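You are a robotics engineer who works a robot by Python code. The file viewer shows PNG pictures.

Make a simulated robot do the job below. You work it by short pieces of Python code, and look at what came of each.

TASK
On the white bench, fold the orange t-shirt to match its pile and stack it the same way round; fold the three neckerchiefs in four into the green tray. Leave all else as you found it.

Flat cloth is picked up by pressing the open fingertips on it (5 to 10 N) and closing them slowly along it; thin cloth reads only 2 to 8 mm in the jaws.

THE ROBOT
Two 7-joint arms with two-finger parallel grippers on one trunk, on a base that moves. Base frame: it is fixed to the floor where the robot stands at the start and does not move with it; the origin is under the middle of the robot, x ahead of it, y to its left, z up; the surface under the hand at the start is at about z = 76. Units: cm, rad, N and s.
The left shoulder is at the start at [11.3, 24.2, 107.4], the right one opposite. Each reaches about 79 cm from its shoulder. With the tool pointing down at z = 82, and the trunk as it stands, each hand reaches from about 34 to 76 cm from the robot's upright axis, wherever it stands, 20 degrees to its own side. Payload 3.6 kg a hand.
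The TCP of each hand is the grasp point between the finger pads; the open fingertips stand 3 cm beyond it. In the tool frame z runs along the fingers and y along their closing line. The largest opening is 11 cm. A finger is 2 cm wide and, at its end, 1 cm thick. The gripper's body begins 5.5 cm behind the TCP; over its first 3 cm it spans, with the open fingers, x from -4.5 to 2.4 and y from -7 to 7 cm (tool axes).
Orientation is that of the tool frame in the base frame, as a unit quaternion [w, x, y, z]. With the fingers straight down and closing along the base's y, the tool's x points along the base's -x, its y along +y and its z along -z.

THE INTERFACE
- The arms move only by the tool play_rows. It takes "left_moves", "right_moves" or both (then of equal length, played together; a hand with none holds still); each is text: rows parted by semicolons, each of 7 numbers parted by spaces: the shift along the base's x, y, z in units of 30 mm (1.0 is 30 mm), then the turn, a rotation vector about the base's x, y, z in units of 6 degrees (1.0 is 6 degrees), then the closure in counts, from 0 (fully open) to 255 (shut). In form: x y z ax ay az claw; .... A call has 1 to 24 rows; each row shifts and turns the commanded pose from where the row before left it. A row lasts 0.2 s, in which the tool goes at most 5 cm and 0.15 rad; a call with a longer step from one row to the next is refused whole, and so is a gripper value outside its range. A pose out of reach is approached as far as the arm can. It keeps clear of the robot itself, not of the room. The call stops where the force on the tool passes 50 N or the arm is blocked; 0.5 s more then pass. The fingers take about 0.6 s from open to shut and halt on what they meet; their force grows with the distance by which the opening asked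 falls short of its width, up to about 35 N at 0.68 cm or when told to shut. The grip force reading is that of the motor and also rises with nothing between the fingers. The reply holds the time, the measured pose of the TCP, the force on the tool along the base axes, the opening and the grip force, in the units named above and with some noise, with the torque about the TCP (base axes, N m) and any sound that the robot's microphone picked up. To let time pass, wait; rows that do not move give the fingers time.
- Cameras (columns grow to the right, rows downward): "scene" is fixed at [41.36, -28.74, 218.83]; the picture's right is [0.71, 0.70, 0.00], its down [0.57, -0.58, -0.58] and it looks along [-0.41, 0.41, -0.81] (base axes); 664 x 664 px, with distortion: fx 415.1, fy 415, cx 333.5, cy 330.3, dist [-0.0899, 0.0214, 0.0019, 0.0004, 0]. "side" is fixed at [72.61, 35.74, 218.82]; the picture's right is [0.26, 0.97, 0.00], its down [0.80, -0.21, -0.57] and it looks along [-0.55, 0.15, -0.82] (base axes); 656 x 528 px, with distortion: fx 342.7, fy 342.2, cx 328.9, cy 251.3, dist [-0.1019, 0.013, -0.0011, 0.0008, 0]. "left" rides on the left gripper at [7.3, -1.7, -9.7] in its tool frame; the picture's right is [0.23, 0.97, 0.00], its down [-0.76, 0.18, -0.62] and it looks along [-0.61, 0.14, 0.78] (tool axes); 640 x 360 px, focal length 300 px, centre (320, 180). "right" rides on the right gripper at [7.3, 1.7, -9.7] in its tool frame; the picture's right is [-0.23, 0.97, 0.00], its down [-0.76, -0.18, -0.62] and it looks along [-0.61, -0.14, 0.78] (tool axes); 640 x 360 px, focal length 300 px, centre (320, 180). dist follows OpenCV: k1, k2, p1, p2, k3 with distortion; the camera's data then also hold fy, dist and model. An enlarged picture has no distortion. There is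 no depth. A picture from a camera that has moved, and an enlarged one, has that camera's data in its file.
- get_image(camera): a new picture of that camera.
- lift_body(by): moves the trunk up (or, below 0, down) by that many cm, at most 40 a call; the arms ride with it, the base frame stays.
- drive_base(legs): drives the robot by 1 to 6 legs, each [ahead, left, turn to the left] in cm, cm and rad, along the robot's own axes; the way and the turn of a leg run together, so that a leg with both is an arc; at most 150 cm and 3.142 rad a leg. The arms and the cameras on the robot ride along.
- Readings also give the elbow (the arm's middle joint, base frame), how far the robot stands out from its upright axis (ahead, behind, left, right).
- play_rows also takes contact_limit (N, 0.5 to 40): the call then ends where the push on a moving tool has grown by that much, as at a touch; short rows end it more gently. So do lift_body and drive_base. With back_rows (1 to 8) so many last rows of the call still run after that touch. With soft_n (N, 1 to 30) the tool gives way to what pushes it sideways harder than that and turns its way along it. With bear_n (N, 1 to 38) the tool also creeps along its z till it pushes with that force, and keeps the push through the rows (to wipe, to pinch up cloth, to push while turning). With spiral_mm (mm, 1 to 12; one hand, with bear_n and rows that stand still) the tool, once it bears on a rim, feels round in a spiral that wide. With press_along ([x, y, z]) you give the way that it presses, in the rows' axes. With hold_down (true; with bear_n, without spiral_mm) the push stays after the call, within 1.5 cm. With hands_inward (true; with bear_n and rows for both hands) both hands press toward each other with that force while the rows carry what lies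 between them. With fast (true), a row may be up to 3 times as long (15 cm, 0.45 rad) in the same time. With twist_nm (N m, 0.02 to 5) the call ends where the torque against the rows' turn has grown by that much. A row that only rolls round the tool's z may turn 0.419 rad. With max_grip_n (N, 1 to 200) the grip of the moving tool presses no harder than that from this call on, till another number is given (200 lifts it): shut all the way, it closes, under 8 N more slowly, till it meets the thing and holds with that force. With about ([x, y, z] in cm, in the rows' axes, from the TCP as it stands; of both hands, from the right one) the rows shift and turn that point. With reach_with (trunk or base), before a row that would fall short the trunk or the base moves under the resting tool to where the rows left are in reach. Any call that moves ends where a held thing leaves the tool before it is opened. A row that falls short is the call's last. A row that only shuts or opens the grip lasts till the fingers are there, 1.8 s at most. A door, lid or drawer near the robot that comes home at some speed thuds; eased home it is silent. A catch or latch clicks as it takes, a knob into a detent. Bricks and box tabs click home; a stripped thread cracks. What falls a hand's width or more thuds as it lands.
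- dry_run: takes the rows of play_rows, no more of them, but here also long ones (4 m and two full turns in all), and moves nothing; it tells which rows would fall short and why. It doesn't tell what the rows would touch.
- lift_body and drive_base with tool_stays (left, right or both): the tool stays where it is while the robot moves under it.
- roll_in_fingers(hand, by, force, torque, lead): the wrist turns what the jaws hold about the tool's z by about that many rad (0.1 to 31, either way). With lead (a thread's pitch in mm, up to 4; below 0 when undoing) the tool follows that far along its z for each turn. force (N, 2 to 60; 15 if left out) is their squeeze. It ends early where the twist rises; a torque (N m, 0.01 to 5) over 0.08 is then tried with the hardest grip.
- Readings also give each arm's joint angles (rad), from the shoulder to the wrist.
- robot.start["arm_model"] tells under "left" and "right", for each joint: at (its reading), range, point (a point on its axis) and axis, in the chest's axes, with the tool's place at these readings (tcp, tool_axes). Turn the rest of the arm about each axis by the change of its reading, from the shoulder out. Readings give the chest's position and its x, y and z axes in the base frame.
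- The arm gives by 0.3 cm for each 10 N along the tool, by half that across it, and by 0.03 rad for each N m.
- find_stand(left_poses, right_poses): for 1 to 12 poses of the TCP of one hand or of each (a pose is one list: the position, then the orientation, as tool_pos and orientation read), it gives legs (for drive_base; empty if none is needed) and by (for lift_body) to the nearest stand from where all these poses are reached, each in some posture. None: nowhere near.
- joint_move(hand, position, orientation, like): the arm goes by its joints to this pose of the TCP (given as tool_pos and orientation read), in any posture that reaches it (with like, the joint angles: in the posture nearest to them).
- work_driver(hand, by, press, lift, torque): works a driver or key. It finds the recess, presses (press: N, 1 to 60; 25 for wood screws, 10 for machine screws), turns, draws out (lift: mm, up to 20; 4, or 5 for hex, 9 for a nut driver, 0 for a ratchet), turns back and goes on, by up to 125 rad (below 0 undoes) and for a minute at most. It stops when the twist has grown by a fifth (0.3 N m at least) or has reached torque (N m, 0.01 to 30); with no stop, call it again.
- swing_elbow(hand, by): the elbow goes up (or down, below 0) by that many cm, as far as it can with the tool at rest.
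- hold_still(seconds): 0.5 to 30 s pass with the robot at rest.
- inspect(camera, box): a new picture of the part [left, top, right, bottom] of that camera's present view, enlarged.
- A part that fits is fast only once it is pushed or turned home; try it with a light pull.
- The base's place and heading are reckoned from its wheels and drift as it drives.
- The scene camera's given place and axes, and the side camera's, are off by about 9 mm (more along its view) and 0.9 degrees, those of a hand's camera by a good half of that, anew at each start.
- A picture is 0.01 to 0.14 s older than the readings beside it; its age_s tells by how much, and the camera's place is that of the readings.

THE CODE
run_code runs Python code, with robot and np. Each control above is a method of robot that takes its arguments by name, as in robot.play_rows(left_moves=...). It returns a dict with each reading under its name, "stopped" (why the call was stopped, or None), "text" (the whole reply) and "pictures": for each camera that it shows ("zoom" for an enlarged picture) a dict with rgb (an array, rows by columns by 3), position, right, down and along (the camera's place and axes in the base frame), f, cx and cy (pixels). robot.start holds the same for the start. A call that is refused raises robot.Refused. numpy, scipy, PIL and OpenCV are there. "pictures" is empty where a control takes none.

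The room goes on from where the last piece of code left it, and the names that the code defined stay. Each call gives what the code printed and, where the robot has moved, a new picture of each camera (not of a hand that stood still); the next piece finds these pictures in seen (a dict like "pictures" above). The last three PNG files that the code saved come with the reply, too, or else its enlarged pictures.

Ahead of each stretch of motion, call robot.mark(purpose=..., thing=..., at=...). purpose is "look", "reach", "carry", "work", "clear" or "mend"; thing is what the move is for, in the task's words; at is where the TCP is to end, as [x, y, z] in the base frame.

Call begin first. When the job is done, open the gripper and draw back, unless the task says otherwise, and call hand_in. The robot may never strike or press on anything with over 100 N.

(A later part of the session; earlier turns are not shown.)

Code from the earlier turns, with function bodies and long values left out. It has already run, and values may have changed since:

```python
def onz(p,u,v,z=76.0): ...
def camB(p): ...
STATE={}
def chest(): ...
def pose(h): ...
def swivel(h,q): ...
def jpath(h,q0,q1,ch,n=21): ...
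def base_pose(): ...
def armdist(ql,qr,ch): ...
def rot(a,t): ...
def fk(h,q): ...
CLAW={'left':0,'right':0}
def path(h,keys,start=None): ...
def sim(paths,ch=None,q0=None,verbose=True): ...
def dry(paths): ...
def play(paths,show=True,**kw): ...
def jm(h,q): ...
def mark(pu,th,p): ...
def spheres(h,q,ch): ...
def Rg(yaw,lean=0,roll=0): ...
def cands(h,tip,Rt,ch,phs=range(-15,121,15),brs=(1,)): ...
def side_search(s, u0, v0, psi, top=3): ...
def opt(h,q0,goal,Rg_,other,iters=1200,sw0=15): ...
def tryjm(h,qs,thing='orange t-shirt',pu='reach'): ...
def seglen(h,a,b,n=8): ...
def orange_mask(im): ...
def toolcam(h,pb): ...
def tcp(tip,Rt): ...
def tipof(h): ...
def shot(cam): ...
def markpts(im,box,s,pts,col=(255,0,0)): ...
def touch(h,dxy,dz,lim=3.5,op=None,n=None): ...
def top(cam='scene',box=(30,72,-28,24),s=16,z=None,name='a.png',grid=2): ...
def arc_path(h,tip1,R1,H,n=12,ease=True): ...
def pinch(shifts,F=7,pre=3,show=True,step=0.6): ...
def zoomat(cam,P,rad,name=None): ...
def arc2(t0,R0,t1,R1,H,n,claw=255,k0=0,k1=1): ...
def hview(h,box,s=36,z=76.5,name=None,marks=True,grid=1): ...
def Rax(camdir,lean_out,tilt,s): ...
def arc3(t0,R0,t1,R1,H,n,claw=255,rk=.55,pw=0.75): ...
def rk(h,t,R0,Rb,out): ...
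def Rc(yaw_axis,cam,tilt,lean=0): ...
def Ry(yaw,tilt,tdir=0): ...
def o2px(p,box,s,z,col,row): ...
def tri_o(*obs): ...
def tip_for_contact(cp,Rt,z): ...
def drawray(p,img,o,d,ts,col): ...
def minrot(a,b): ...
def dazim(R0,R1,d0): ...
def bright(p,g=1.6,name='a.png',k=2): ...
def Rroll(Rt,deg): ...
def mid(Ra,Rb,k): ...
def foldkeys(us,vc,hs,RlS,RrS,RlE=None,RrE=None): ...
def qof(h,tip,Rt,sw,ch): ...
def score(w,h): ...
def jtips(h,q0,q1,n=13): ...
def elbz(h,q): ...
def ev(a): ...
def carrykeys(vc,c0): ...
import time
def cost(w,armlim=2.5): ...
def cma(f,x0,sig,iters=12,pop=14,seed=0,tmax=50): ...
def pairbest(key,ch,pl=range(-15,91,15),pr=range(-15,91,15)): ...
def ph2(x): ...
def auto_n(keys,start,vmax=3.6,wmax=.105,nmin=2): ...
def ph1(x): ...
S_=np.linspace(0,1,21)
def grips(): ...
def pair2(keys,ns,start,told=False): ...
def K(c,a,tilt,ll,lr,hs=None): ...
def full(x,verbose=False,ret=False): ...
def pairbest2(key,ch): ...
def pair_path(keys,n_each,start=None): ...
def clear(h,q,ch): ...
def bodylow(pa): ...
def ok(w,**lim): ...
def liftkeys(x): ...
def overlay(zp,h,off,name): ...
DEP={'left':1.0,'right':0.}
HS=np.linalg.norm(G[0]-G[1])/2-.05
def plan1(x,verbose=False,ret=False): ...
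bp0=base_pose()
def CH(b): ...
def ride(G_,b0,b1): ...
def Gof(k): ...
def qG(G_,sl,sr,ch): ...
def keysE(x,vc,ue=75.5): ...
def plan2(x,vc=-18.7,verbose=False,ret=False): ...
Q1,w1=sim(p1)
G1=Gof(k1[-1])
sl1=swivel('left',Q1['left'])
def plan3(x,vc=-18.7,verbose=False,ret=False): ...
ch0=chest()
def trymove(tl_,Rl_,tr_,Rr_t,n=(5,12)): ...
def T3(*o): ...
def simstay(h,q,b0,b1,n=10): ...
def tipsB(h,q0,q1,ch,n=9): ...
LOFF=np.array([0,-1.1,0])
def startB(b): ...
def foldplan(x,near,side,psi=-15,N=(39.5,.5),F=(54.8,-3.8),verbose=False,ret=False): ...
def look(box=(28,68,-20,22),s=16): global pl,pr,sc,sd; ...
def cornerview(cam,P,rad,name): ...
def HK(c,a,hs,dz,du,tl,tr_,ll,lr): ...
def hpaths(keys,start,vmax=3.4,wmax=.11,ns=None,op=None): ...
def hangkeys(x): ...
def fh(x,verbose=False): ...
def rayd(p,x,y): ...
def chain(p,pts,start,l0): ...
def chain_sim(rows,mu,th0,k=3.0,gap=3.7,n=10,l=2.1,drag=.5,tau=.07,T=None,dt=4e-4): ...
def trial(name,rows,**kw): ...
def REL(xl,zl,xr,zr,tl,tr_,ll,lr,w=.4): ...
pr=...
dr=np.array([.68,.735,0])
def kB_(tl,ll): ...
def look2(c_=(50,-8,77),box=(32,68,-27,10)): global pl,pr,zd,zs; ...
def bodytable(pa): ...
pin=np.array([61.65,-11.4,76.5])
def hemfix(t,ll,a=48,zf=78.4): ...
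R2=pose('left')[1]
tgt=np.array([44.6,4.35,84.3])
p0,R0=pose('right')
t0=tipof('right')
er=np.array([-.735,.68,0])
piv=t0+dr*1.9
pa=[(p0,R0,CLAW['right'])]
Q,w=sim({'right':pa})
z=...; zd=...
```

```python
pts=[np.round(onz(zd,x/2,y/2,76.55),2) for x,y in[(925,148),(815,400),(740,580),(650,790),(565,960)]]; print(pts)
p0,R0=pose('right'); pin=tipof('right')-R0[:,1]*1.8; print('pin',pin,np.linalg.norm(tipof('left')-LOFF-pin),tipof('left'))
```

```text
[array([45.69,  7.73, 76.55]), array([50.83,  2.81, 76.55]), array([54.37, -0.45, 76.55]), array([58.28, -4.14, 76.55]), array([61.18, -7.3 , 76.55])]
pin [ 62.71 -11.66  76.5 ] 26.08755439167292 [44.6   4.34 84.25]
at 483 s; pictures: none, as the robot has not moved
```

```python
R3=Rc(46,-1,40,-28); el=np.array(ev(46)); tf=np.array([45.4,5.7,78.2])
paL=path('left',[(2,tcp([45.6,5.7,81.2],R3),R3,None),(3,tcp(tf,R3),R3,None),(2,None,None,1.7),(1,None,None,1.7),(2,tcp(tf+el*2.4+[0,0,.5],R3),R3,1.7),(2,tcp(tf+el*3.2+[0.6,0,4.5],R3),R3,2.)])
p0,R0=pose('right'); R4=Rc(47,-1,8,-6)
paR=path('right',[(10,None,None,None),(2,p0+[-.6,-.4,4.5],mid(R0,R4,.7),None)])
Q,w=sim({'left':paL,'right':paR}); print(bodytable(paL))
if ok(w):
    mark('work','yellow neckerchief',paL[5][0]); r=play({'left':paL[:6]},show=False)
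    zd=zoomat('side',[52,-2,77],13); bright(zd,1.1,'z1.png',2); print(r['stopped'],tipof('left'),STATE['left_contact_force'])
```

```text
sim 12 rows {'l.table': (3.58, 8), 'l.torso': (3.91, 1)}
    left [ 0.46  0.3  -1.27  1.89  0.18 -1.73 -2.4 ] sw 25
    right [ 0.98  0.41 -1.07  1.19  1.33 -1.72 -1.06] sw 60
1.33
None [45.46  5.69 78.19] [1.0, 0.0, 0.1]
at 484 s; pictures: scene, left, side, z1.png
```

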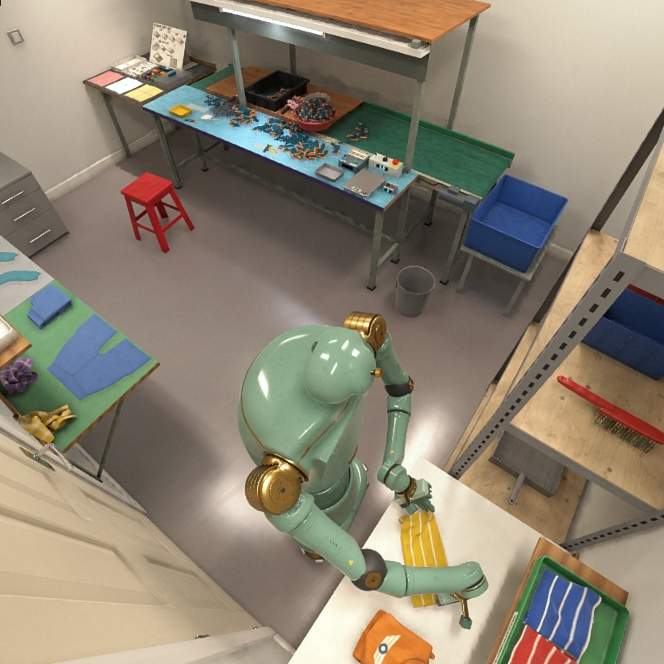

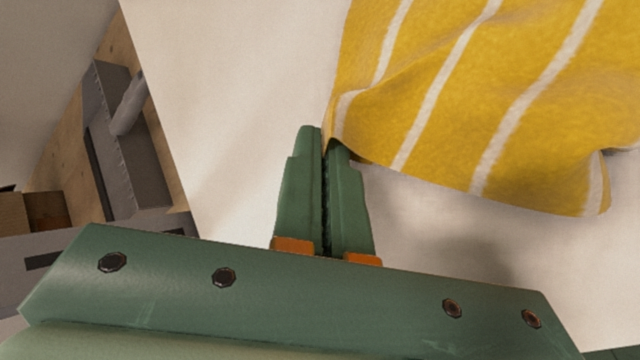

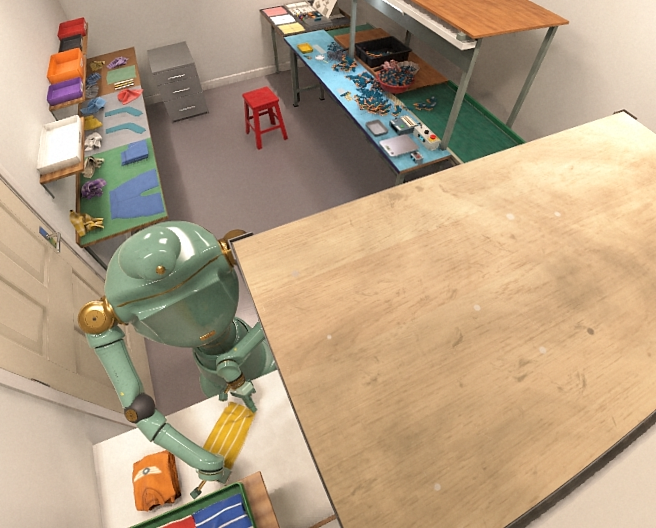

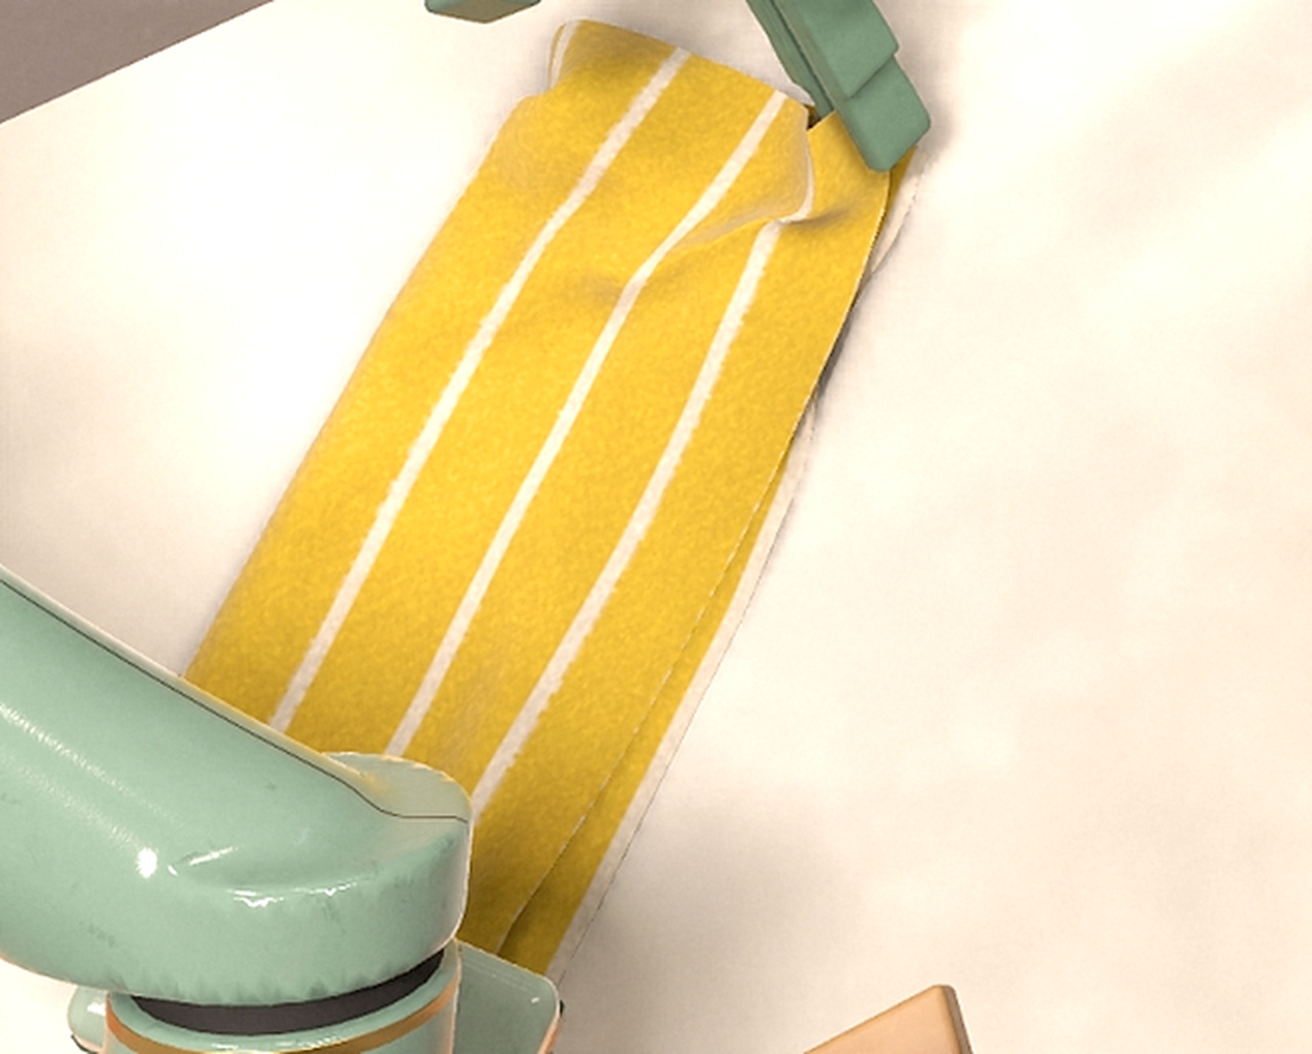

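```python
d46=np.array([np.cos(np.radians(46)),np.sin(np.radians(46)),0]); t1=tf+d46*.6
paL=path('left',[(1,tcp(t1,R3),R3,None),(2,None,None,1.7),(1,None,None,1.7),(2,tcp(t1+el*2.4+[0,0,.5],R3),R3,1.7),(2,tcp(t1+el*3.0+[0.6,0,4.8],R3),R3,2.2)])
paR=path('right',[(6,None,None,None),(2,p0+[-.6,-.4,4.5],mid(R0,R4,.7),None)])
Q,w=sim({'left':paL,'right':paR})
if ok(w):
    mark('clear','yellow neckerchief',paL[-1][0]); r=play({'left':paL,'right':paR}); look2(c_=(51,-6,77))
```

```text
sim 8 rows {'l.table': (3.57, 1), 'l.torso': (4.82, 6)}
    left [ 0.47  0.31 -1.26  1.89  0.2  -1.72 -2.41] sw 26
    right [ 0.98  0.41 -1.07  1.19  1.33 -1.72 -1.06] sw 60
   left joints allow a turn about the tool's z of : [1.745, -2.094]
   right joints allow a turn about the tool's z of : [4.712, -1.92]
l tcp [42.04  7.91 85.05] z [ 0.73  0.08 -0.68] y [-0.53 -0.55 -0.64] open 2.23 grip 0.0 F [ 0.92  0.06 -0.2 ] 
    q [ 0.47  0.3  -1.26  1.89  0.2  -1.73 -2.41] elb [15. 32. 97.] torso 4.8
r tcp [ 60.77 -12.66  84.15] z [ 0.13 -0.05 -0.99] y [-0.68 -0.73 -0.06] open 2.54 grip 0.2 F [ 0.08 -0.11 -0.2 ] 
    q [ 0.98  0.41 -1.07  1.19  1.33 -1.72 -1.05] elb [ 37. -31. 107.] shelf 5.7
at 486 s; pictures: scene, right, left, side, o.png, h.png
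```

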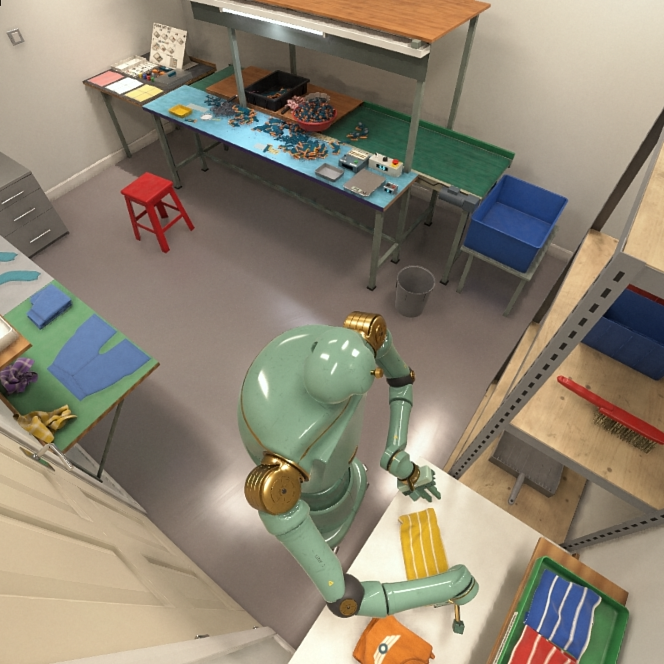

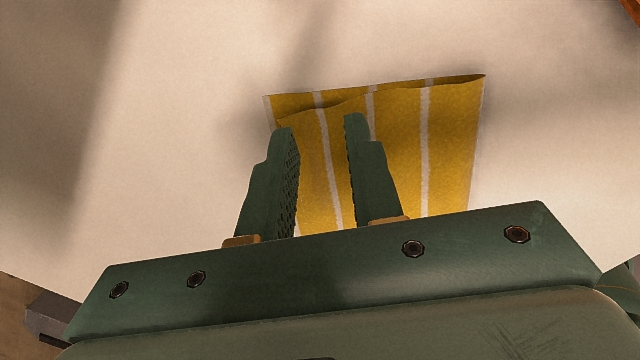

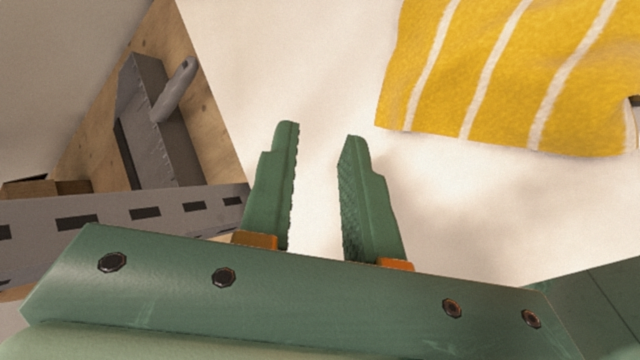

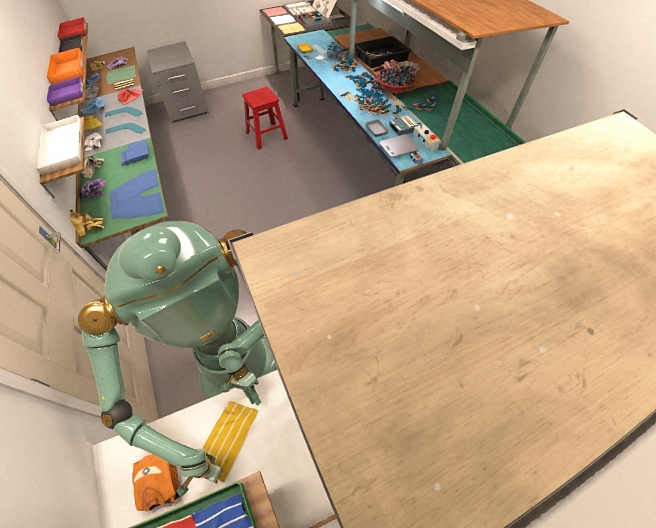

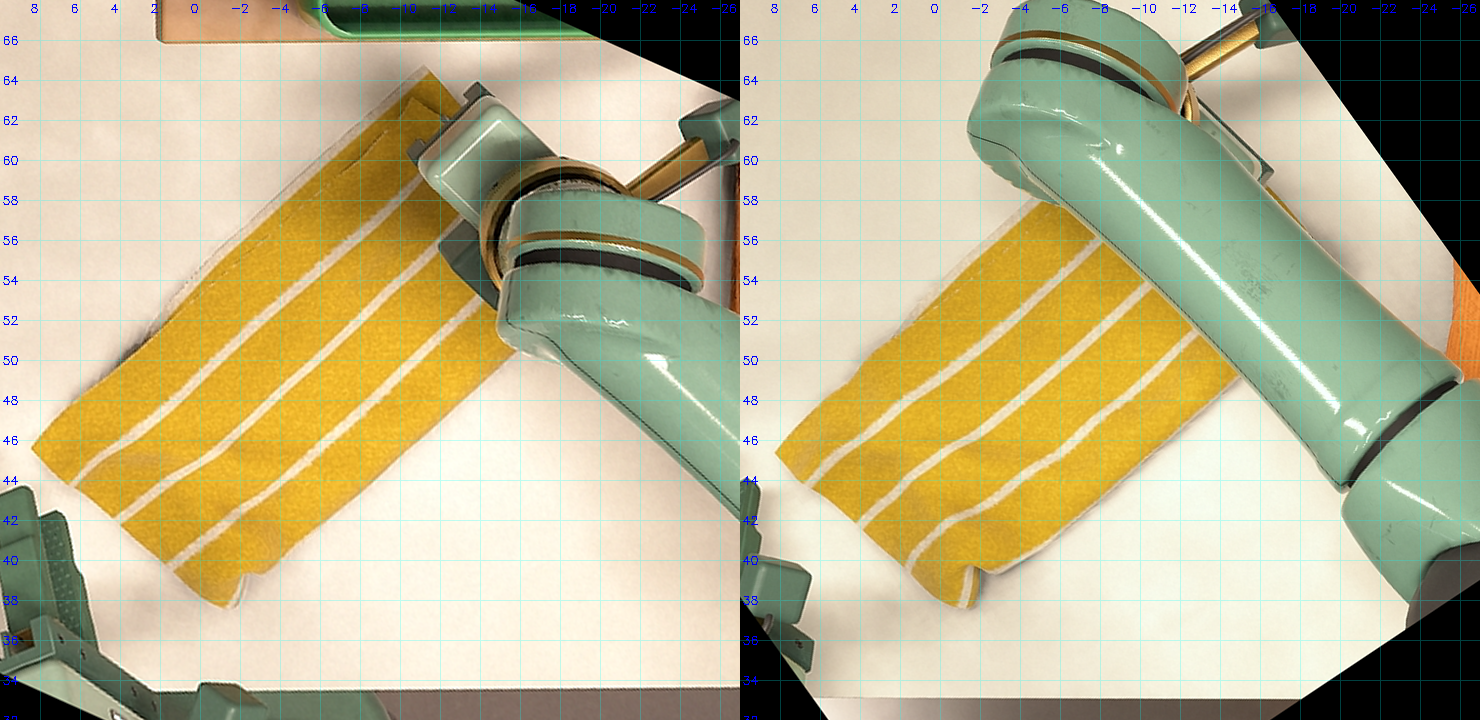

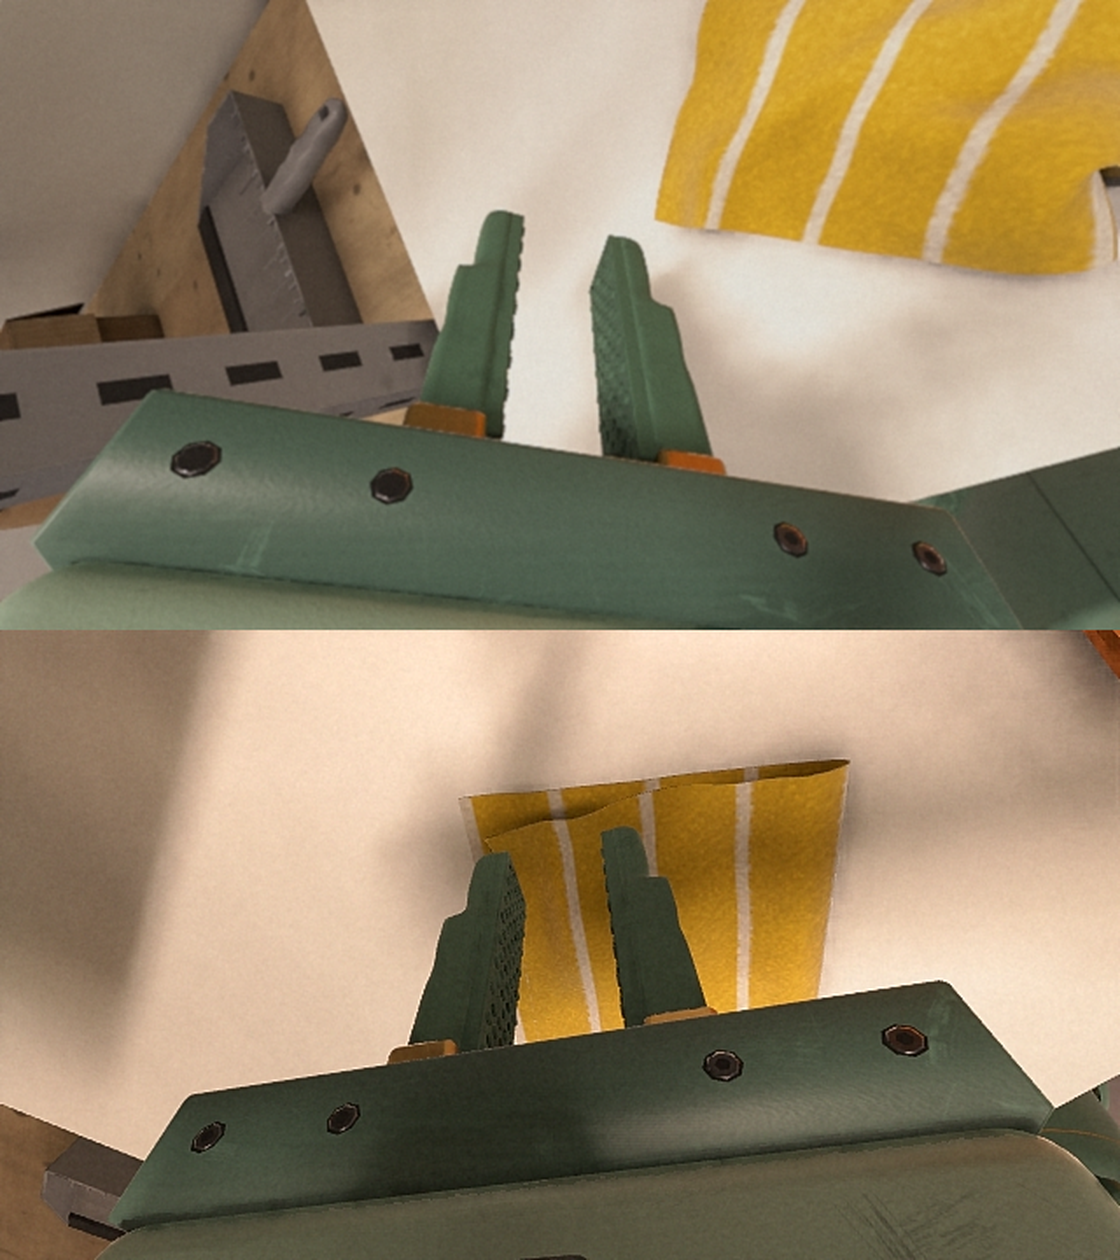

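```python
print(bp0,sl1,G1[0],G1[1],Q1,HS)
def lay4(x,vc):
    bu,bv,bpsi,v1,sr,a,l1,r1,l2,r2,t1,l0,r0,a0,u1,sl=x
    return [K([u1,v1,128.8],a0,78,l0,r0,HS-.2),K([73,(v1+vc)/2,130.2],(a+a0)/2,78,(l0+l1)/2,(r0+r1)/2,HS-.2),K([83.5,vc,126.5],a,t1,l1,r1,HS-.2),K([84.7,vc,124.4],a,t1-4,l1,r1,HS-.2),K([83.3,vc,121.6],a,57,l1,r1,HS-.2),
            K([78.9,vc,117.4],a,36,(l1+l2)/2,(r1+r2)/2,HS-.2),K([76.6,vc,115.3],a,31,l2,r2,HS-.15),K([72.9,vc,114.1],a,24,l2,r2,HS-.1)]
def plan4(x,vc,verbose=False,ret=False):
    b=(x[0],x[1],x[2]/100); ch=CH(b); G2=ride(G1,bp0,b); q0=qG(G1,x[15],x[4],ch0)
    if q0['left'] is None or q0['right'] is None: return 1e4
    kE=lay4(x,vc); ns=auto_n(kE,G2,vmax=5.5,wmax=.2,nmin=1); pp=pair2(kE,ns,G2); Q,w=sim(pp,ch=ch,q0=q0,verbose=verbose)
    if ret: return kE,pp,w,Q
    w=dict(w)
    for h in 'lr': w[h+'.shelf']=(w[h+'.shelf'][0]+.9,0)
    reg=max(0,x[0]-11.5)**2+.02*x[5]**2+.002*((x[1]+12)**2+(x[0]-6)**2)+.0005*(x[8]**2+x[6]**2+x[11]**2)+max(0,x[14]-62.5)**2+.003*x[13]**2+.01*max(0,74-x[10])**2
    return cost(w,armlim=1.8)+reg+max(0,1.5-min(bodylow(pp['left'][-6:]),bodylow(pp['right'][-6:])))**2*3
x0=[10,-16.5,-20,-27,8,0,-12,16,-10,16,77,-24,12,-8,61.5,sl1]; sg=[1.2,2,5,2.5,6,2,5,5,5,5,3,5,5,4,1,8]
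t_=time.time(); print(plan4(x0,-29.3,True),time.time()-t_)
best,m,s=cma(lambda x:plan4(x,-29.3),x0,sg,iters=30,pop=16,tmax=80); print(round(best[0],2),best[1]); plan4(best[1],-29.3,True)
```

```text
(np.float64(5.351136337576153), np.float64(-6.994357718666673), np.float64(-0.0008249619314839862)) 16.45294995605765 [ 57.76   0.61 101.33] [ 57.76  -6.81 101.33] {'left': array([ 0.29,  0.25, -0.6 ,  2.11,  0.07, -1.1 , -0.66]), 'right': array([ 1.47,  0.42, -1.97,  2.04,  0.25, -1.52,  0.83])} 3.710025411031825
sim 19 rows {'l.shelf': (2.51, 18), 'l.torso': (1.84, 19), 'l.camarm': (3.12, 19), 'l.jl': (-0.05, 19), 'l.step': (-1.54, 4), 'l.turn': (-0.03, 17), 'r.shelf': (3.21, 18), 'r.torso': (-0.24, 5), 'r.camarm': (4.11, 19), 'r.jl': (0.05, 6), 'r.step': (-1.52, 4), 'r.turn': (-0.03, 17), 'arms': (1.96, 18)}
    left [ 1.22 -0.45  0.03  1.18  0.61 -2.39 -0.31] sw -16
    right [ 1.29 -0.25 -0.04  1.09  1.11 -2.38 -0.59] sw -5
23.932499999999997 0.1125645637512207
0.45 [  7.38 -17.41  -9.59 -24.23  12.28  -0.76 -11.69  20.16 -18.11  26.92  85.57  -1.34  24.68  -2.59  61.81  34.72]
sim 20 rows {'l.shelf': (2.18, 19), 'l.torso': (2.51, 6), 'l.camarm': (3.25, 20), 'l.step': (-1.63, 4), 'l.turn': (-0.04, 17), 'r.wall': (3.84, 2), 'r.shelf': (2.52, 19), 'r.torso': (4.53, 1), 'r.camarm': (4.04, 20), 'r.step': (-1.6, 4), 'r.turn': (-0.04, 17), 'arms': (2.04, 6)}
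    left [ 1.36 -0.24 -0.35  0.94  1.04 -2.03 -0.34] sw 12
    right [ 1.3   0.01 -0.18  1.07  1.42 -2.2  -0.59] sw 9
at 486 s; pictures: none, as the robot has not moved
```

```python
X4=best[1].copy(); bnow=base_pose(); ch=chest()
aS=47.5; dS=np.array([np.cos(np.radians(aS)),np.sin(np.radians(aS)),0]); eS=np.array(ev(aS)); aP=aS-90
corn=dict(tl=[45.6,8.3],br=[64.6,-11.2],tr=[63.1,-10.6],fl=[37.7,-1.6],fr=np.round(onz(pr,848/1.75,(762-630)/1.75,76.8),2)[:2],br2=np.round(onz(pr,460/1.75,(798-630)/1.75,76.5),2)[:2])
for k,v in corn.items(): print(k,v,'d %.2f e %.2f'%(np.r_[v,0]@dS,np.r_[v,0]@eS))
for nm,P in (('top edge mid',[55.2,-1.5]),('border mid',[55.5,-0.9]),('fold mid',[46.3,-11.0])): print(nm,'d %.2f e %.2f'%(np.r_[P,0]@dS,np.r_[P,0]@eS))
```

```text
tl [45.6, 8.3] d 36.93 e -28.01
br [64.6, -11.2] d 35.39 e -55.19
tr [63.1, -10.6] d 34.81 e -53.68
fl [37.7, -1.6] d 24.29 e -28.88
fr [ 54.99 -19.41] d 22.84 e -53.66
br2 [ 64.76 -10.99] d 35.65 e -55.17
top edge mid d 36.19 e -41.71
border mid d 36.83 e -41.53
fold mid d 23.17 e -41.57
at 486 s; pictures: none, as the robot has not moved
```

```python
LP=np.array([0,-1.25,0]); eM=-41.3
def pinchpose(ll,lr):
    Rl=Rc(aP,1,0,ll); Rr=Rc(aP,-1,0,lr)
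    return tip_for_contact((33.5*dS+eM*eS+LP)[:2],Rl,76.5),tip_for_contact((26.1*dS+eM*eS)[:2],Rr,76.5),Rl,Rr
def approach(ll,lr,n=14,hz=4.0):
    tl,tr,Rl,Rr=pinchpose(ll,lr); pL,RL=pose('left'); pR,RR=pose('right'); tL=tipof('left'); tR=tipof('right')
    mL=mid(RL,Rl,.55); mR=mid(RR,Rr,.6)
    paL=path('left',[(n//2,tcp((tL+tl)/2*[1,1,0]+[0,.5,84],mL),mL,3.2),(n-n//2,tcp(tl+[0,0,hz]+dS*.4,Rl),Rl,3.6)])
    paR=path('right',[(n//2,tcp((tR*.4+tr*.6)*[1,1,0]+[-1,-3,83],mR),mR,3.5),(n-n//2,tcp(tr+[0,0,hz]-dS*.8,Rr),Rr,4.2)])
    return {'left':paL,'right':paR}
for ll,lr in((6,31),(12,37),(2,28)):
    pp=approach(ll,lr); print(ll,lr,pinchpose(ll,lr)[:2]); Q,w=sim(pp)
    tl,tr,Rl,Rr=pinchpose(ll,lr); p2={'left':path('left',[(3,tcp(tl-LOFF,Rl),Rl,None)],pp['left'][-1]),'right':path('right',[(3,tcp(tr,Rr),Rr,None)],pp['right'][-1])}; sim(p2,q0=Q)
```

```text
6 31 (array([53.75, -3.72, 76.6 ]), array([48.66, -8.03, 77.02]))
sim 14 rows {'l.torso': (-5.37, 9), 'l.jl': (-0.2, 14), 'l.q4': (0.02, 14), 'l.turn': (0.0, 1), 'r.camarm': (3.84, 7), 'arms': (2.33, 10)}
    left [ 1.07 -0.61 -0.31  0.22  0.28 -1.52 -1.31] sw -9
    right [ 0.36  0.66 -0.77  1.94  0.92 -1.3   0.53] sw 51
sim 3 rows {'l.torso': (-2.14, 1), 'l.jl': (-0.23, 2), 'l.q4': (-0.37, 2), 'r.camarm': (4.83, 1), 'arms': (2.72, 1)}
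    left [ 0.99 -0.56 -0.39  0.24  0.28 -1.46 -1.32] sw -7
    right [ 0.35  0.6  -0.8   1.8   0.85 -1.17  0.44] sw 49
12 37 (array([53.74, -3.73, 76.71]), array([48.62, -8.07, 77.1 ]))
sim 14 rows {'l.torso': (-5.55, 10), 'l.jl': (-0.22, 14), 'l.q4': (0.13, 14), 'r.camarm': (4.2, 6), 'r.pile': (4.15, 9), 'arms': (2.61, 13)}
    left [ 0.98 -0.62 -0.37  0.33  0.19 -1.58 -1.23] sw -11
    right [ 0.25  0.66 -0.7   1.96  0.84 -1.14  0.43] sw 50
sim 3 rows {'l.torso': (-2.14, 1), 'l.jl': (-0.23, 1), 'l.q4': (-0.13, 3), 'arms': (2.62, 1)}
    left [ 1.06 -0.62 -0.44  0.07  0.19 -1.34 -1.26] sw 176
    right [ 0.25  0.6  -0.73  1.81  0.78 -1.02  0.35] sw 48
2 28 (array([53.08, -4.45, 76.5 ]), array([48.68, -8.01, 76.97]))
sim 14 rows {'l.torso': (-5.54, 9), 'l.jl': (-0.19, 14), 'l.q4': (0.07, 14), 'l.turn': (0.0, 1), 'r.camarm': (3.64, 7), 'arms': (1.61, 10)}
    left [ 1.04 -0.59 -0.28  0.27  0.33 -1.57 -1.32] sw -12
    right [ 0.41  0.65 -0.81  1.92  0.97 -1.37  0.58] sw 51
sim 3 rows {'l.torso': (-1.87, 3), 'l.jl': (-0.21, 2), 'l.q4': (-0.32, 2), 'r.camarm': (4.57, 1), 'arms': (1.86, 1)}
    left [ 0.91 -0.53 -0.37  0.39  0.34 -1.57 -1.32] sw -11
    right [ 0.39  0.59 -0.83  1.78  0.89 -1.25  0.49] sw 49
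at 486 s; pictures: none, as the robot has not moved
```

```python
Qn={h:np.array(STATE[h+'_joint angles']) for h in('left','right')}
def stateat(b,stay):
    Q={}; st={}; cl={}
    for h in('left','right'):
        if h in stay: Q[h],cl[h]=simstay(h,Qn[h],bnow,b,n=5)
        else: Q[h]=Qn[h]; cl[h]={k:round(float(v),1) for k,v in clear(h,Q[h],CH(b)).items() if v<6}
        c,A=CH(b); t,Rt,_,_=fk(h,Q[h]); st[h]=(c+A@t,A@Rt,CLAW[h])
    return Q,st,cl
def approach(ll,lr,st,n=14,hz=4.0):
    tl,tr,Rl,Rr=pinchpose(ll,lr); pL,RL,_=st['left']; pR,RR,_=st['right']; tL=pL+3*RL[:,2]; tR=pR+3*RR[:,2]
    mL=mid(RL,Rl,.5); mR=mid(RR,Rr,.5)
    paL=path('left',[(n//2,tcp((tL+tl)/2*[1,1,0]+[0,1.5,84],mL),mL,3.2),(n-n//2,tcp(tl+[0,0,hz]+dS*.4,Rl),Rl,3.6)],st['left'])
    paR=path('right',[(n//2,tcp((tR*.45+tr*.55)*[1,1,0]+[-.5,-2,83],mR),mR,3.5),(n-n//2,tcp(tr+[0,0,hz]-dS*.8,Rr),Rr,4.2)],st['right'])
    return {'left':paL,'right':paR}
for b in ((5.5,-5,-.1),(6,-7,-.1),(7,-7,-.05),(5,-3,-.15)):
  for stay in (('left','right'),):
    Q0,st,cl=stateat(b,stay); print(b,stay,cl,round(armdist(Q0['left'],Q0['right'],CH(b)),1))
    for ll,lr in((8,33),):
        pp=approach(ll,lr,st); Q,w=sim(pp,ch=CH(b),q0=Q0)
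        tl,tr,Rl,Rr=pinchpose(ll,lr); p2={'left':path('left',[(3,tcp(tl-LOFF,Rl),Rl,None)],pp['left'][-1]),'right':path('right',[(3,tcp(tr,Rr),Rr,None)],pp['right'][-1])}; sim(p2,ch=CH(b),q0=Q)
```

```text
(5.5, -5, -0.1) ('left', 'right') {'left': {'torso': 1.4}, 'right': {'shelf': 5.7, 'torso': 5.4, 'camarm': 5.9}} 17.4
sim 14 rows {'l.torso': (-4.6, 11), 'l.jl': (0.01, 14), 'r.camarm': (3.47, 9), 'arms': (1.93, 11)}
    left [ 0.47 -0.39 -0.17  1.34  0.3  -2.14 -1.25] sw -24
    right [ 0.44  0.3  -0.89  1.79  0.85 -1.4   0.4 ] sw 27
sim 3 rows {'l.torso': (-4.02, 1), 'l.jl': (0.03, 1), 'r.camarm': (4.32, 1), 'arms': (2.26, 3)}
    left [ 0.45 -0.32 -0.21  1.26  0.3  -1.99 -1.27] sw -20
    right [ 0.43  0.27 -0.92  1.65  0.79 -1.25  0.31] sw 26
(6, -7, -0.1) ('left', 'right') {'left': {'torso': 1.4}, 'right': {'shelf': 5.7, 'torso': 4.7, 'camarm': 5.9}} 17.4
sim 14 rows {'l.torso': (-4.15, 11), 'l.jl': (0.05, 14), 'r.camarm': (3.37, 9), 'arms': (1.93, 11)}
    left [ 0.43 -0.36 -0.17  1.42  0.36 -2.18 -1.26] sw -22
    right [ 0.43  0.26 -0.92  1.78  0.82 -1.42  0.44] sw 24
sim 3 rows {'l.torso': (-3.66, 1), 'l.jl': (0.07, 1), 'r.camarm': (4.29, 1), 'arms': (2.26, 3)}
    left [ 0.41 -0.28 -0.22  1.34  0.36 -2.03 -1.28] sw -18
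    right [ 0.43  0.23 -0.94  1.63  0.75 -1.26  0.35] sw 23
(7, -7, -0.05) ('left', 'right') {'left': {'torso': 0.7}, 'right': {'shelf': 5.7, 'camarm': 5.8}} 17.4
sim 14 rows {'l.torso': (-5.18, 11), 'l.jl': (0.01, 14), 'r.camarm': (3.27, 9), 'arms': (1.93, 11)}
    left [ 0.42 -0.39 -0.2   1.4   0.32 -2.17 -1.28] sw -24
    right [ 0.39  0.32 -0.9   1.86  0.79 -1.42  0.5 ] sw 25
sim 3 rows {'l.torso': (-4.48, 1), 'l.jl': (0.03, 1), 'r.camarm': (4.31, 1), 'arms': (2.26, 3)}
    left [ 0.4  -0.32 -0.25  1.32  0.32 -2.02 -1.3 ] sw -20
    right [ 0.38  0.29 -0.93  1.71  0.72 -1.26  0.41] sw 24
(5, -3, -0.15) ('left', 'right') {'left': {'torso': 1.2}, 'right': {'shelf': 5.7, 'torso': 4.7}} 17.2
sim 14 rows {'l.torso': (-4.8, 10), 'l.jl': (-0.0, 14), 'r.camarm': (3.6, 10), 'arms': (1.93, 11)}
    left [ 0.48 -0.41 -0.13  1.32  0.28 -2.13 -1.23] sw -25
    right [ 0.46  0.3  -0.89  1.75  0.91 -1.39  0.33] sw 28
sim 3 rows {'l.torso': (-4.02, 1), 'l.jl': (0.02, 1), 'r.camarm': (4.32, 1), 'arms': (2.26, 3)}
    left [ 0.46 -0.34 -0.17  1.24  0.27 -1.99 -1.25] sw -21
    right [ 0.45  0.26 -0.91  1.61  0.84 -1.24  0.23] sw 27
at 486 s; pictures: none, as the robot has not moved
```

```python
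def liftk(x,G):
    bu,bv,bp,sl,sr,ll,lr,a1,u2,v2,a2,t2,l2,r2=x[:14]; c=(G[0]+G[1])/2; hs=np.linalg.norm(G[0]-G[1])/2
    return [K([c[0],c[1],85.5],a1,0,ll*.7+l2*.3,lr*.7+r2*.3,hs),K([(c[0]+u2)/2-.5,(c[1]+v2)/2,94.5],(a1+a2)/2,t2*.35,(ll+l2)/2,(lr+r2)/2,hs),K([u2,v2,101.5],a2,t2,l2,r2,hs)]
def plan5(x,vc=-29.3,verbose=False,ret=False):
    b1=(x[0],x[1],x[2]/100); ch1=CH(b1); tl,tr,Rl,Rr=pinchpose(x[5],x[6]); G=(tl-LP-DEP['left']*Rl[:,2],tr,Rl,Rr); q0=qG(G,x[3],x[4],ch1)
    if q0['left'] is None or q0['right'] is None: return 1e4
    k1=liftk(x,G); pp=pair2(k1,auto_n(k1,G,vmax=5.5,wmax=.2),G); Q,w=sim(pp,ch=ch1,q0=q0,verbose=verbose)
    y=x[14:]; b2=(y[0],y[1],y[2]/100); G2=ride(Gof(k1[-1]),b1,b2); kE=lay4(np.r_[y[:4],0,y[4:],0],vc); p2=pair2(kE,auto_n(kE,G2,vmax=5.5,wmax=.2,nmin=1),G2); Q2,w2=sim(p2,ch=CH(b2),q0=Q,verbose=verbose)
    if ret: return k1,kE,G,G2,Q,Q2
    w2=dict(w2); w=dict(w)
    for h in 'lr': w2[h+'.shelf']=(w2[h+'.shelf'][0]+.7,0); w[h+'.table']=(9,0)
    reg=max(0,y[0]-11.5)**2+.02*y[4]**2+.002*((y[1]+12)**2+(y[0]-6)**2)+.0005*(y[7]**2+y[5]**2+y[10]**2)+max(0,y[13]-62.5)**2+.003*y[12]**2+.01*max(0,74-y[9])**2+.01*max(0,y[9]-80)**2
    reg+=.004*(x[5]-8)**2+.3*max(0,4-x[5])**2+.003*(x[6]-33)**2+.003*(x[7]-aP-5)**2+.002*((x[0]-5)**2+(x[1]+6)**2)+.002*(x[11]-70)**2
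    return cost(w,armlim=1.9)+cost(w2,armlim=1.8)+reg+max(0,1.5-min(bodylow(p2['left'][-6:]),bodylow(p2['right'][-6:])))**2*3
x0=np.r_[[6,-6.5,-7,50,15,8,33,-37,57,-10,-3,72,-8,22],X4[:4],X4[5:15]]; sg=np.r_[[1,2,4,8,8,3,3,4,1.5,3,4,4,4,4],[1,1,3,2],[1.5,4,4,4,4,3,4,4,3,.8]]
t_=time.time(); print(plan5(x0,verbose=True),time.time()-t_)
best,m,s=cma(plan5,x0,sg,iters=40,pop=18,tmax=100); print(round(best[0],2),best[1]); plan5(best[1],verbose=True)
```

```text
sim 10 rows {'l.post': (-0.09, 4), 'l.camarm': (2.18, 5), 'l.turn': (-0.03, 3), 'r.wall': (4.77, 10), 'r.torso': (4.91, 1), 'r.camarm': (1.89, 4), 'r.step': (-0.1, 2), 'r.turn': (-0.03, 3), 'arms': (2.52, 1)}
    left [ 0.79  0.41 -1.27  2.08  0.13 -1.69  0.23] sw 47
    right [ 0.57  0.52 -0.99  2.16  0.1  -1.16 -0.22] sw 41
sim 20 rows {'l.shelf': (2.18, 19), 'l.camarm': (1.35, 4), 'l.step': (-1.48, 4), 'l.turn': (-0.04, 17), 'r.wall': (-6.98, 2), 'r.shelf': (2.52, 19), 'r.camarm': (3.77, 5), 'r.step': (-1.47, 4), 'r.turn': (-0.04, 17), 'arms': (2.04, 6)}
    left [ 1.46 -0.07 -0.75  0.94  1.36 -1.87 -0.25] sw 38
    right [ 1.44  0.29 -0.78  1.07  1.78 -1.79 -0.6 ] sw 47
133.36984769182308 0.12479782104492188
0.72 [ -0.92  -7.5  -14.78  28.67  11.32   7.15  36.56 -35.4   61.73 -12.11   7.13  69.3  -13.28  28.57   7.96 -12.87 -14.93 -20.03  -1.57 -16.43  20.36 -22.21  15.37  79.76
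  -5.38  21.58  -1.93  61.77]
sim 10 rows {'l.camarm': (3.46, 5), 'l.turn': (-0.04, 3), 'r.torso': (2.4, 1), 'r.camarm': (3.46, 3), 'r.step': (-0.08, 2), 'r.turn': (-0.04, 3), 'arms': (3.58, 1)}
    left [ 0.65  0.19 -0.78  1.75  0.01 -1.39 -0.18] sw 27
    right [ 0.77  0.27 -0.71  1.52  0.99 -0.72 -1.37] sw 35
sim 19 rows {'l.shelf': (1.94, 18), 'l.torso': (2.49, 6), 'l.camarm': (3.33, 19), 'l.step': (-1.76, 4), 'l.turn': (-0.03, 17), 'r.wall': (3.4, 1), 'r.shelf': (2.39, 1), 'r.camarm': (3.79, 19), 'r.step': (-1.81, 4), 'r.turn': (-0.03, 17), 'arms': (2.14, 6)}
    left [ 1.34 -0.26 -0.32  0.94  1.01 -1.98 -0.35] sw 10
    right [ 1.38  0.11 -0.49  1.05  1.49 -2.13 -0.52] sw 27
at 486 s; pictures: none, as the robot has not moved
```

```python
def f5(x):
    b1=(x[0],x[1],x[2]/100); y=x[14:]; b2=(y[0],y[1],y[2]/100); c=ride((np.array([x[8],x[9],100.]),)*2+(np.eye(3),)*2,b1,b2)[0]
    return plan5(x)+.3*max(0,2.6-x[0])**2+.3*max(0,c[0]-62.5)**2+.01*max(0,abs(c[1]-y[3])-4)**2+.005*max(0,x[10]-np.degrees(b1[2]-b2[2]))**2
x0=best[1].copy(); x0[0]=3; x0[8]=57.5; x0[10]=0
best,m,s=cma(f5,x0,sg*.7,iters=45,pop=18,tmax=110); print(round(best[0],2),best[1]); plan5(best[1],verbose=True)
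```

```text
0.59 [  3.05  -7.92 -19.49  18.26   7.19   9.21  35.6  -36.18  57.02  -7.6    1.51  67.49 -12.32  40.33   6.77 -12.75 -17.39 -14.05  -0.96 -18.89  15.48 -22.04   9.78  78.36
  -6.15  20.28   0.42  60.65]
sim 10 rows {'l.torso': (2.53, 3), 'l.camarm': (3.57, 6), 'l.turn': (-0.02, 5), 'r.torso': (1.69, 1), 'r.camarm': (3.49, 3), 'r.step': (-0.02, 2), 'r.turn': (-0.03, 3), 'arms': (3.38, 1)}
    left [ 0.3   0.31 -0.59  2.2   0.09 -1.46 -0.37] sw 21
    right [ 0.66  0.29 -0.82  1.78  0.91 -0.76 -1.18] sw 33
sim 18 rows {'l.shelf': (1.96, 17), 'l.torso': (2.78, 4), 'l.camarm': (3.45, 18), 'l.step': (-2.85, 3), 'l.turn': (-0.03, 16), 'r.wall': (4.12, 1), 'r.shelf': (3.48, 17), 'r.camarm': (4.06, 5), 'r.step': (-2.84, 3), 'r.turn': (-0.03, 16), 'arms': (2.02, 5)}
    left [ 1.36 -0.26 -0.26  0.9   0.95 -1.96 -0.39] sw 7
    right [ 1.45  0.01 -0.49  0.9   1.34 -2.08 -0.59] sw 26
at 486 s; pictures: none, as the robot has not moved
```

```python
X5=best[1].copy(); b1=(X5[0],X5[1],X5[2]/100); ch1=CH(b1)
Q0,st,cl=stateat(b1,('left','right')); print(cl,Q0,[round(swivel(h,Q0[h])) for h in Q0])
tl,tr,Rl,Rr=pinchpose(X5[5],X5[6]); print(tl,tr)
for hzl,hzr in((5,4.5),):
  for sl,sr in((20,10),(24,14),(28,18)):
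    ql=qof('left',tl+dS*.6+[0,0,hzl],Rl,sl,ch1); qr=qof('right',tr-dS*1.2+[0,0,hzr],Rr,sr,ch1)
    print(sl,sr,ql,qr)
    for first in('left','right'):
        if first=='left': d1=min(armdist(Q0['left']+(ql-Q0['left'])*s,Q0['right'],ch1) for s in S_); d2=min(armdist(ql,Q0['right']+(qr-Q0['right'])*s,ch1) for s in S_)
        else: d1=min(armdist(Q0['left'],Q0['right']+(qr-Q0['right'])*s,ch1) for s in S_); d2=min(armdist(Q0['left']+(ql-Q0['left'])*s,qr,ch1) for s in S_)
        print('   first',first,round(d1,1),round(d2,1))
    print('   ',jpath('left',Q0['left'],ql,ch1)); print('   ',jpath('right',Q0['right'],qr,ch1))
    p2={'left':path('left',[(3,tcp(tl,Rl),Rl,None)],(tcp(tl+dS*.6+[0,0,hzl],Rl),Rl,0)),'right':path('right',[(3,tcp(tr,Rr),Rr,None)],(tcp(tr-dS*1.2+[0,0,hzr],Rr),Rr,0))}; sim(p2,ch=ch1,q0={'left':ql,'right':qr})
```

```text
{'left': {'torso': 4.0}, 'right': {'shelf': 5.7, 'torso': -0.5}} {'left': array([ 0.19,  0.8 , -1.05,  2.22,  0.18, -1.77, -2.13]), 'right': array([ 1.23, -0.5 , -1.16,  0.05,  1.15, -1.31, -1.58])} [48, -133]
[53.75 -3.73 76.66] [48.63 -8.06 77.08]
20 10 [ 0.61  0.12 -0.59  1.46  1.06 -2.31 -0.73] [ 0.4   0.04 -0.78  1.62  0.79 -1.42  0.18]
   first left -2.5 -4.0
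   first right 8.6 3.6
    (np.float64(4.4), np.float64(83.3), {'post': 8.2, 'rackshelf': 20.9, 'wall': 44.7, 'shelf': 12.0, 'table': 8.2, 'torso': 4.0, 'camarm': 4.6, 'pile': 16.7, 'back': 31.3})
    (np.float64(7.2), np.float64(79.7), {'post': 25.8, 'rackshelf': 34.3, 'wall': 15.8, 'shelf': 7.7, 'table': 7.0, 'torso': -0.5, 'camarm': 4.0, 'pile': 6.5, 'back': 26.1})
sim 3 rows {'l.camarm': (4.67, 1), 'r.torso': (1.62, 3), 'r.camarm': (4.25, 1), 'arms': (1.8, 3)}
    left [ 0.6   0.13 -0.68  1.32  0.93 -2.04 -0.84] sw 24
    right [ 0.42  0.01 -0.81  1.43  0.73 -1.22  0.07] sw 10
24 14 [ 0.63  0.16 -0.64  1.46  1.11 -2.29 -0.69] [ 0.44  0.08 -0.83  1.62  0.81 -1.39  0.22]
   first left -2.5 -3.6
   first right 8.6 3.6
    (np.float64(4.3), np.float64(83.0), {'post': 7.6, 'rackshelf': 20.1, 'wall': 44.7, 'shelf': 12.0, 'table': 8.1, 'torso': 4.0, 'camarm': 4.4, 'pile': 16.7, 'back': 31.3})
    (np.float64(6.7), np.float64(79.8), {'post': 26.6, 'rackshelf': 34.3, 'wall': 14.7, 'shelf': 7.7, 'table': 7.0, 'torso': -0.5, 'camarm': 4.1, 'pile': 5.9, 'back': 26.1})
sim 3 rows {'l.camarm': (4.55, 1), 'r.torso': (2.27, 3), 'r.camarm': (4.34, 1), 'arms': (1.8, 3)}
    left [ 0.63  0.16 -0.73  1.32  0.97 -2.03 -0.81] sw 27
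    right [ 0.45  0.04 -0.86  1.43  0.74 -1.2   0.11] sw 14
28 18 [ 0.66  0.19 -0.7   1.46  1.15 -2.27 -0.66] [ 0.48  0.11 -0.88  1.62  0.83 -1.37  0.26]
   first left -2.5 -3.3
   first right 8.6 3.6
    (np.float64(4.3), np.float64(82.6), {'post': 7.0, 'rackshelf': 19.4, 'wall': 44.7, 'shelf': 12.0, 'table': 8.0, 'torso': 4.0, 'camarm': 4.3, 'pile': 16.7, 'back': 31.3})
    (np.float64(6.2), np.float64(79.9), {'post': 27.3, 'rackshelf': 34.3, 'wall': 13.6, 'shelf': 7.7, 'table': 7.1, 'torso': -0.5, 'camarm': 4.2, 'pile': 5.4, 'back': 26.1})
sim 3 rows {'l.camarm': (4.45, 1), 'r.torso': (2.9, 3), 'r.camarm': (4.45, 1), 'arms': (1.8, 3)}
    left [ 0.65  0.18 -0.78  1.32  1.01 -2.01 -0.79] sw 30
    right [ 0.48  0.07 -0.91  1.43  0.76 -1.17  0.15] sw 17
at 486 s; pictures: none, as the robot has not moved
```

```python
pR,RR=pose('right'); tR=tipof('right'); trA=tr-dS*1.2+[0,0,4.5]; mR=mid(RR,Rr,.5)
paR=path('right',[(7,tcp((tR*.45+trA*.55)+[0,-.3,1],mR),mR,3.5),(7,tcp(trA,Rr),Rr,4.2)]); Q,w=sim({'right':paR})
for b in (b1,(3.4,-9,-.195),(3.4,-9,-.17)):
    qr2,clr=simstay('right',Q['right'],bnow,b); ql2,cll=simstay('left',Qn['left'],bnow,b); print(b,qr2,round(swivel('right',qr2)),clr,cll,armdist(ql2,qr2,CH(b)))
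```

```text
sim 14 rows {'r.camarm': (4.03, 8), 'r.pile': (4.9, 10)}
    right [ 0.27  0.68 -0.71  1.98  0.87 -1.19  0.47] sw 51
(np.float64(3.045501216356921), np.float64(-7.918736668979571), np.float64(-0.19489137542561008)) [ 0.55  0.15 -0.98  1.61  0.85 -1.31  0.33] 25 {'torso': 4.8, 'camarm': 4.5} {'torso': 3.9} 8.543824100756359
(3.4, -9, -0.195) [ 0.54  0.13 -0.99  1.6   0.82 -1.32  0.35] 23 {'torso': 4.3, 'camarm': 4.4} {'torso': 4.0} 8.543824107335654
(3.4, -9, -0.17) [ 0.53  0.15 -0.98  1.63  0.82 -1.32  0.37] 24 {'torso': 4.7, 'camarm': 4.4} {'torso': 4.1} 8.54382411406228
at 486 s; pictures: none, as the robot has not moved
```

```python
for sw in (32,36,40):
    qr=qof('right',trA,Rr,sw,ch); qr2,clr=simstay('right',qr,bnow,b1); print(sw,qr,jpath('right',Qn['right'],qr,ch),jtips('right',Qn['right'],qr)[:,2].min().round(1),min(armdist(Qn['left'],Qn['right']+(qr-Qn['right'])*s,ch) for s in S_).round(1),'->',round(swivel('right',qr2)),clr)
for sl,sr in((18,7),(22,11),(22,15),(26,11)):
    x=X5.copy(); x[3]=sl; x[4]=sr; print(sl,sr,round(f5(x),2))
print(jtips('right',Qn['right'],qof('right',trA,Rr,36,ch)).round(1))
```

```text
32 [ 0.1   0.45 -0.42  1.98  0.89 -1.37  0.25] (np.float64(4.6), np.float64(81.3), {'post': 27.3, 'rackshelf': 34.0, 'wall': 14.0, 'shelf': 5.7, 'table': 8.5, 'torso': 10.0, 'camarm': 4.0, 'pile': 5.6, 'back': 24.1}) 78.4 8.5 -> 8 {'torso': 1.8, 'camarm': 3.9}
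36 [ 0.13  0.5  -0.47  1.98  0.89 -1.33  0.3 ] (np.float64(4.2), np.float64(81.2), {'post': 27.9, 'rackshelf': 34.0, 'wall': 12.8, 'shelf': 5.7, 'table': 8.4, 'torso': 10.6, 'camarm': 4.0, 'pile': 5.1, 'back': 24.1}) 78.3 8.5 -> 11 {'torso': 2.4, 'camarm': 4.0}
40 [ 0.16  0.55 -0.53  1.98  0.89 -1.3   0.34] (np.float64(3.8), np.float64(81.1), {'post': 28.4, 'rackshelf': 34.0, 'wall': 11.7, 'shelf': 5.7, 'table': 8.3, 'torso': 11.2, 'camarm': 4.1, 'pile': 4.6, 'back': 24.1}) 78.2 8.5 -> 15 {'torso': 3.1, 'camarm': 4.1}
18 7 0.63
22 11 0.71
22 15 1.98
26 11 0.86
[[ 61.2 -12.8  81.2]
 [ 59.6 -11.5  80.2]
 [ 58.1 -10.3  79.4]
 [ 56.7  -9.3  78.8]
 [ 55.4  -8.5  78.4]
 [ 54.1  -7.9  78.3]
 [ 53.   -7.5  78.3]
 [ 51.9  -7.3  78.6]
 [ 51.   -7.3  78.9]
 [ 50.1  -7.4  79.4]
 [ 49.3  -7.8  80.1]
 [ 48.5  -8.3  80.8]
 [ 47.8  -9.   81.7]]
at 486 s; pictures: none, as the robot has not moved
```

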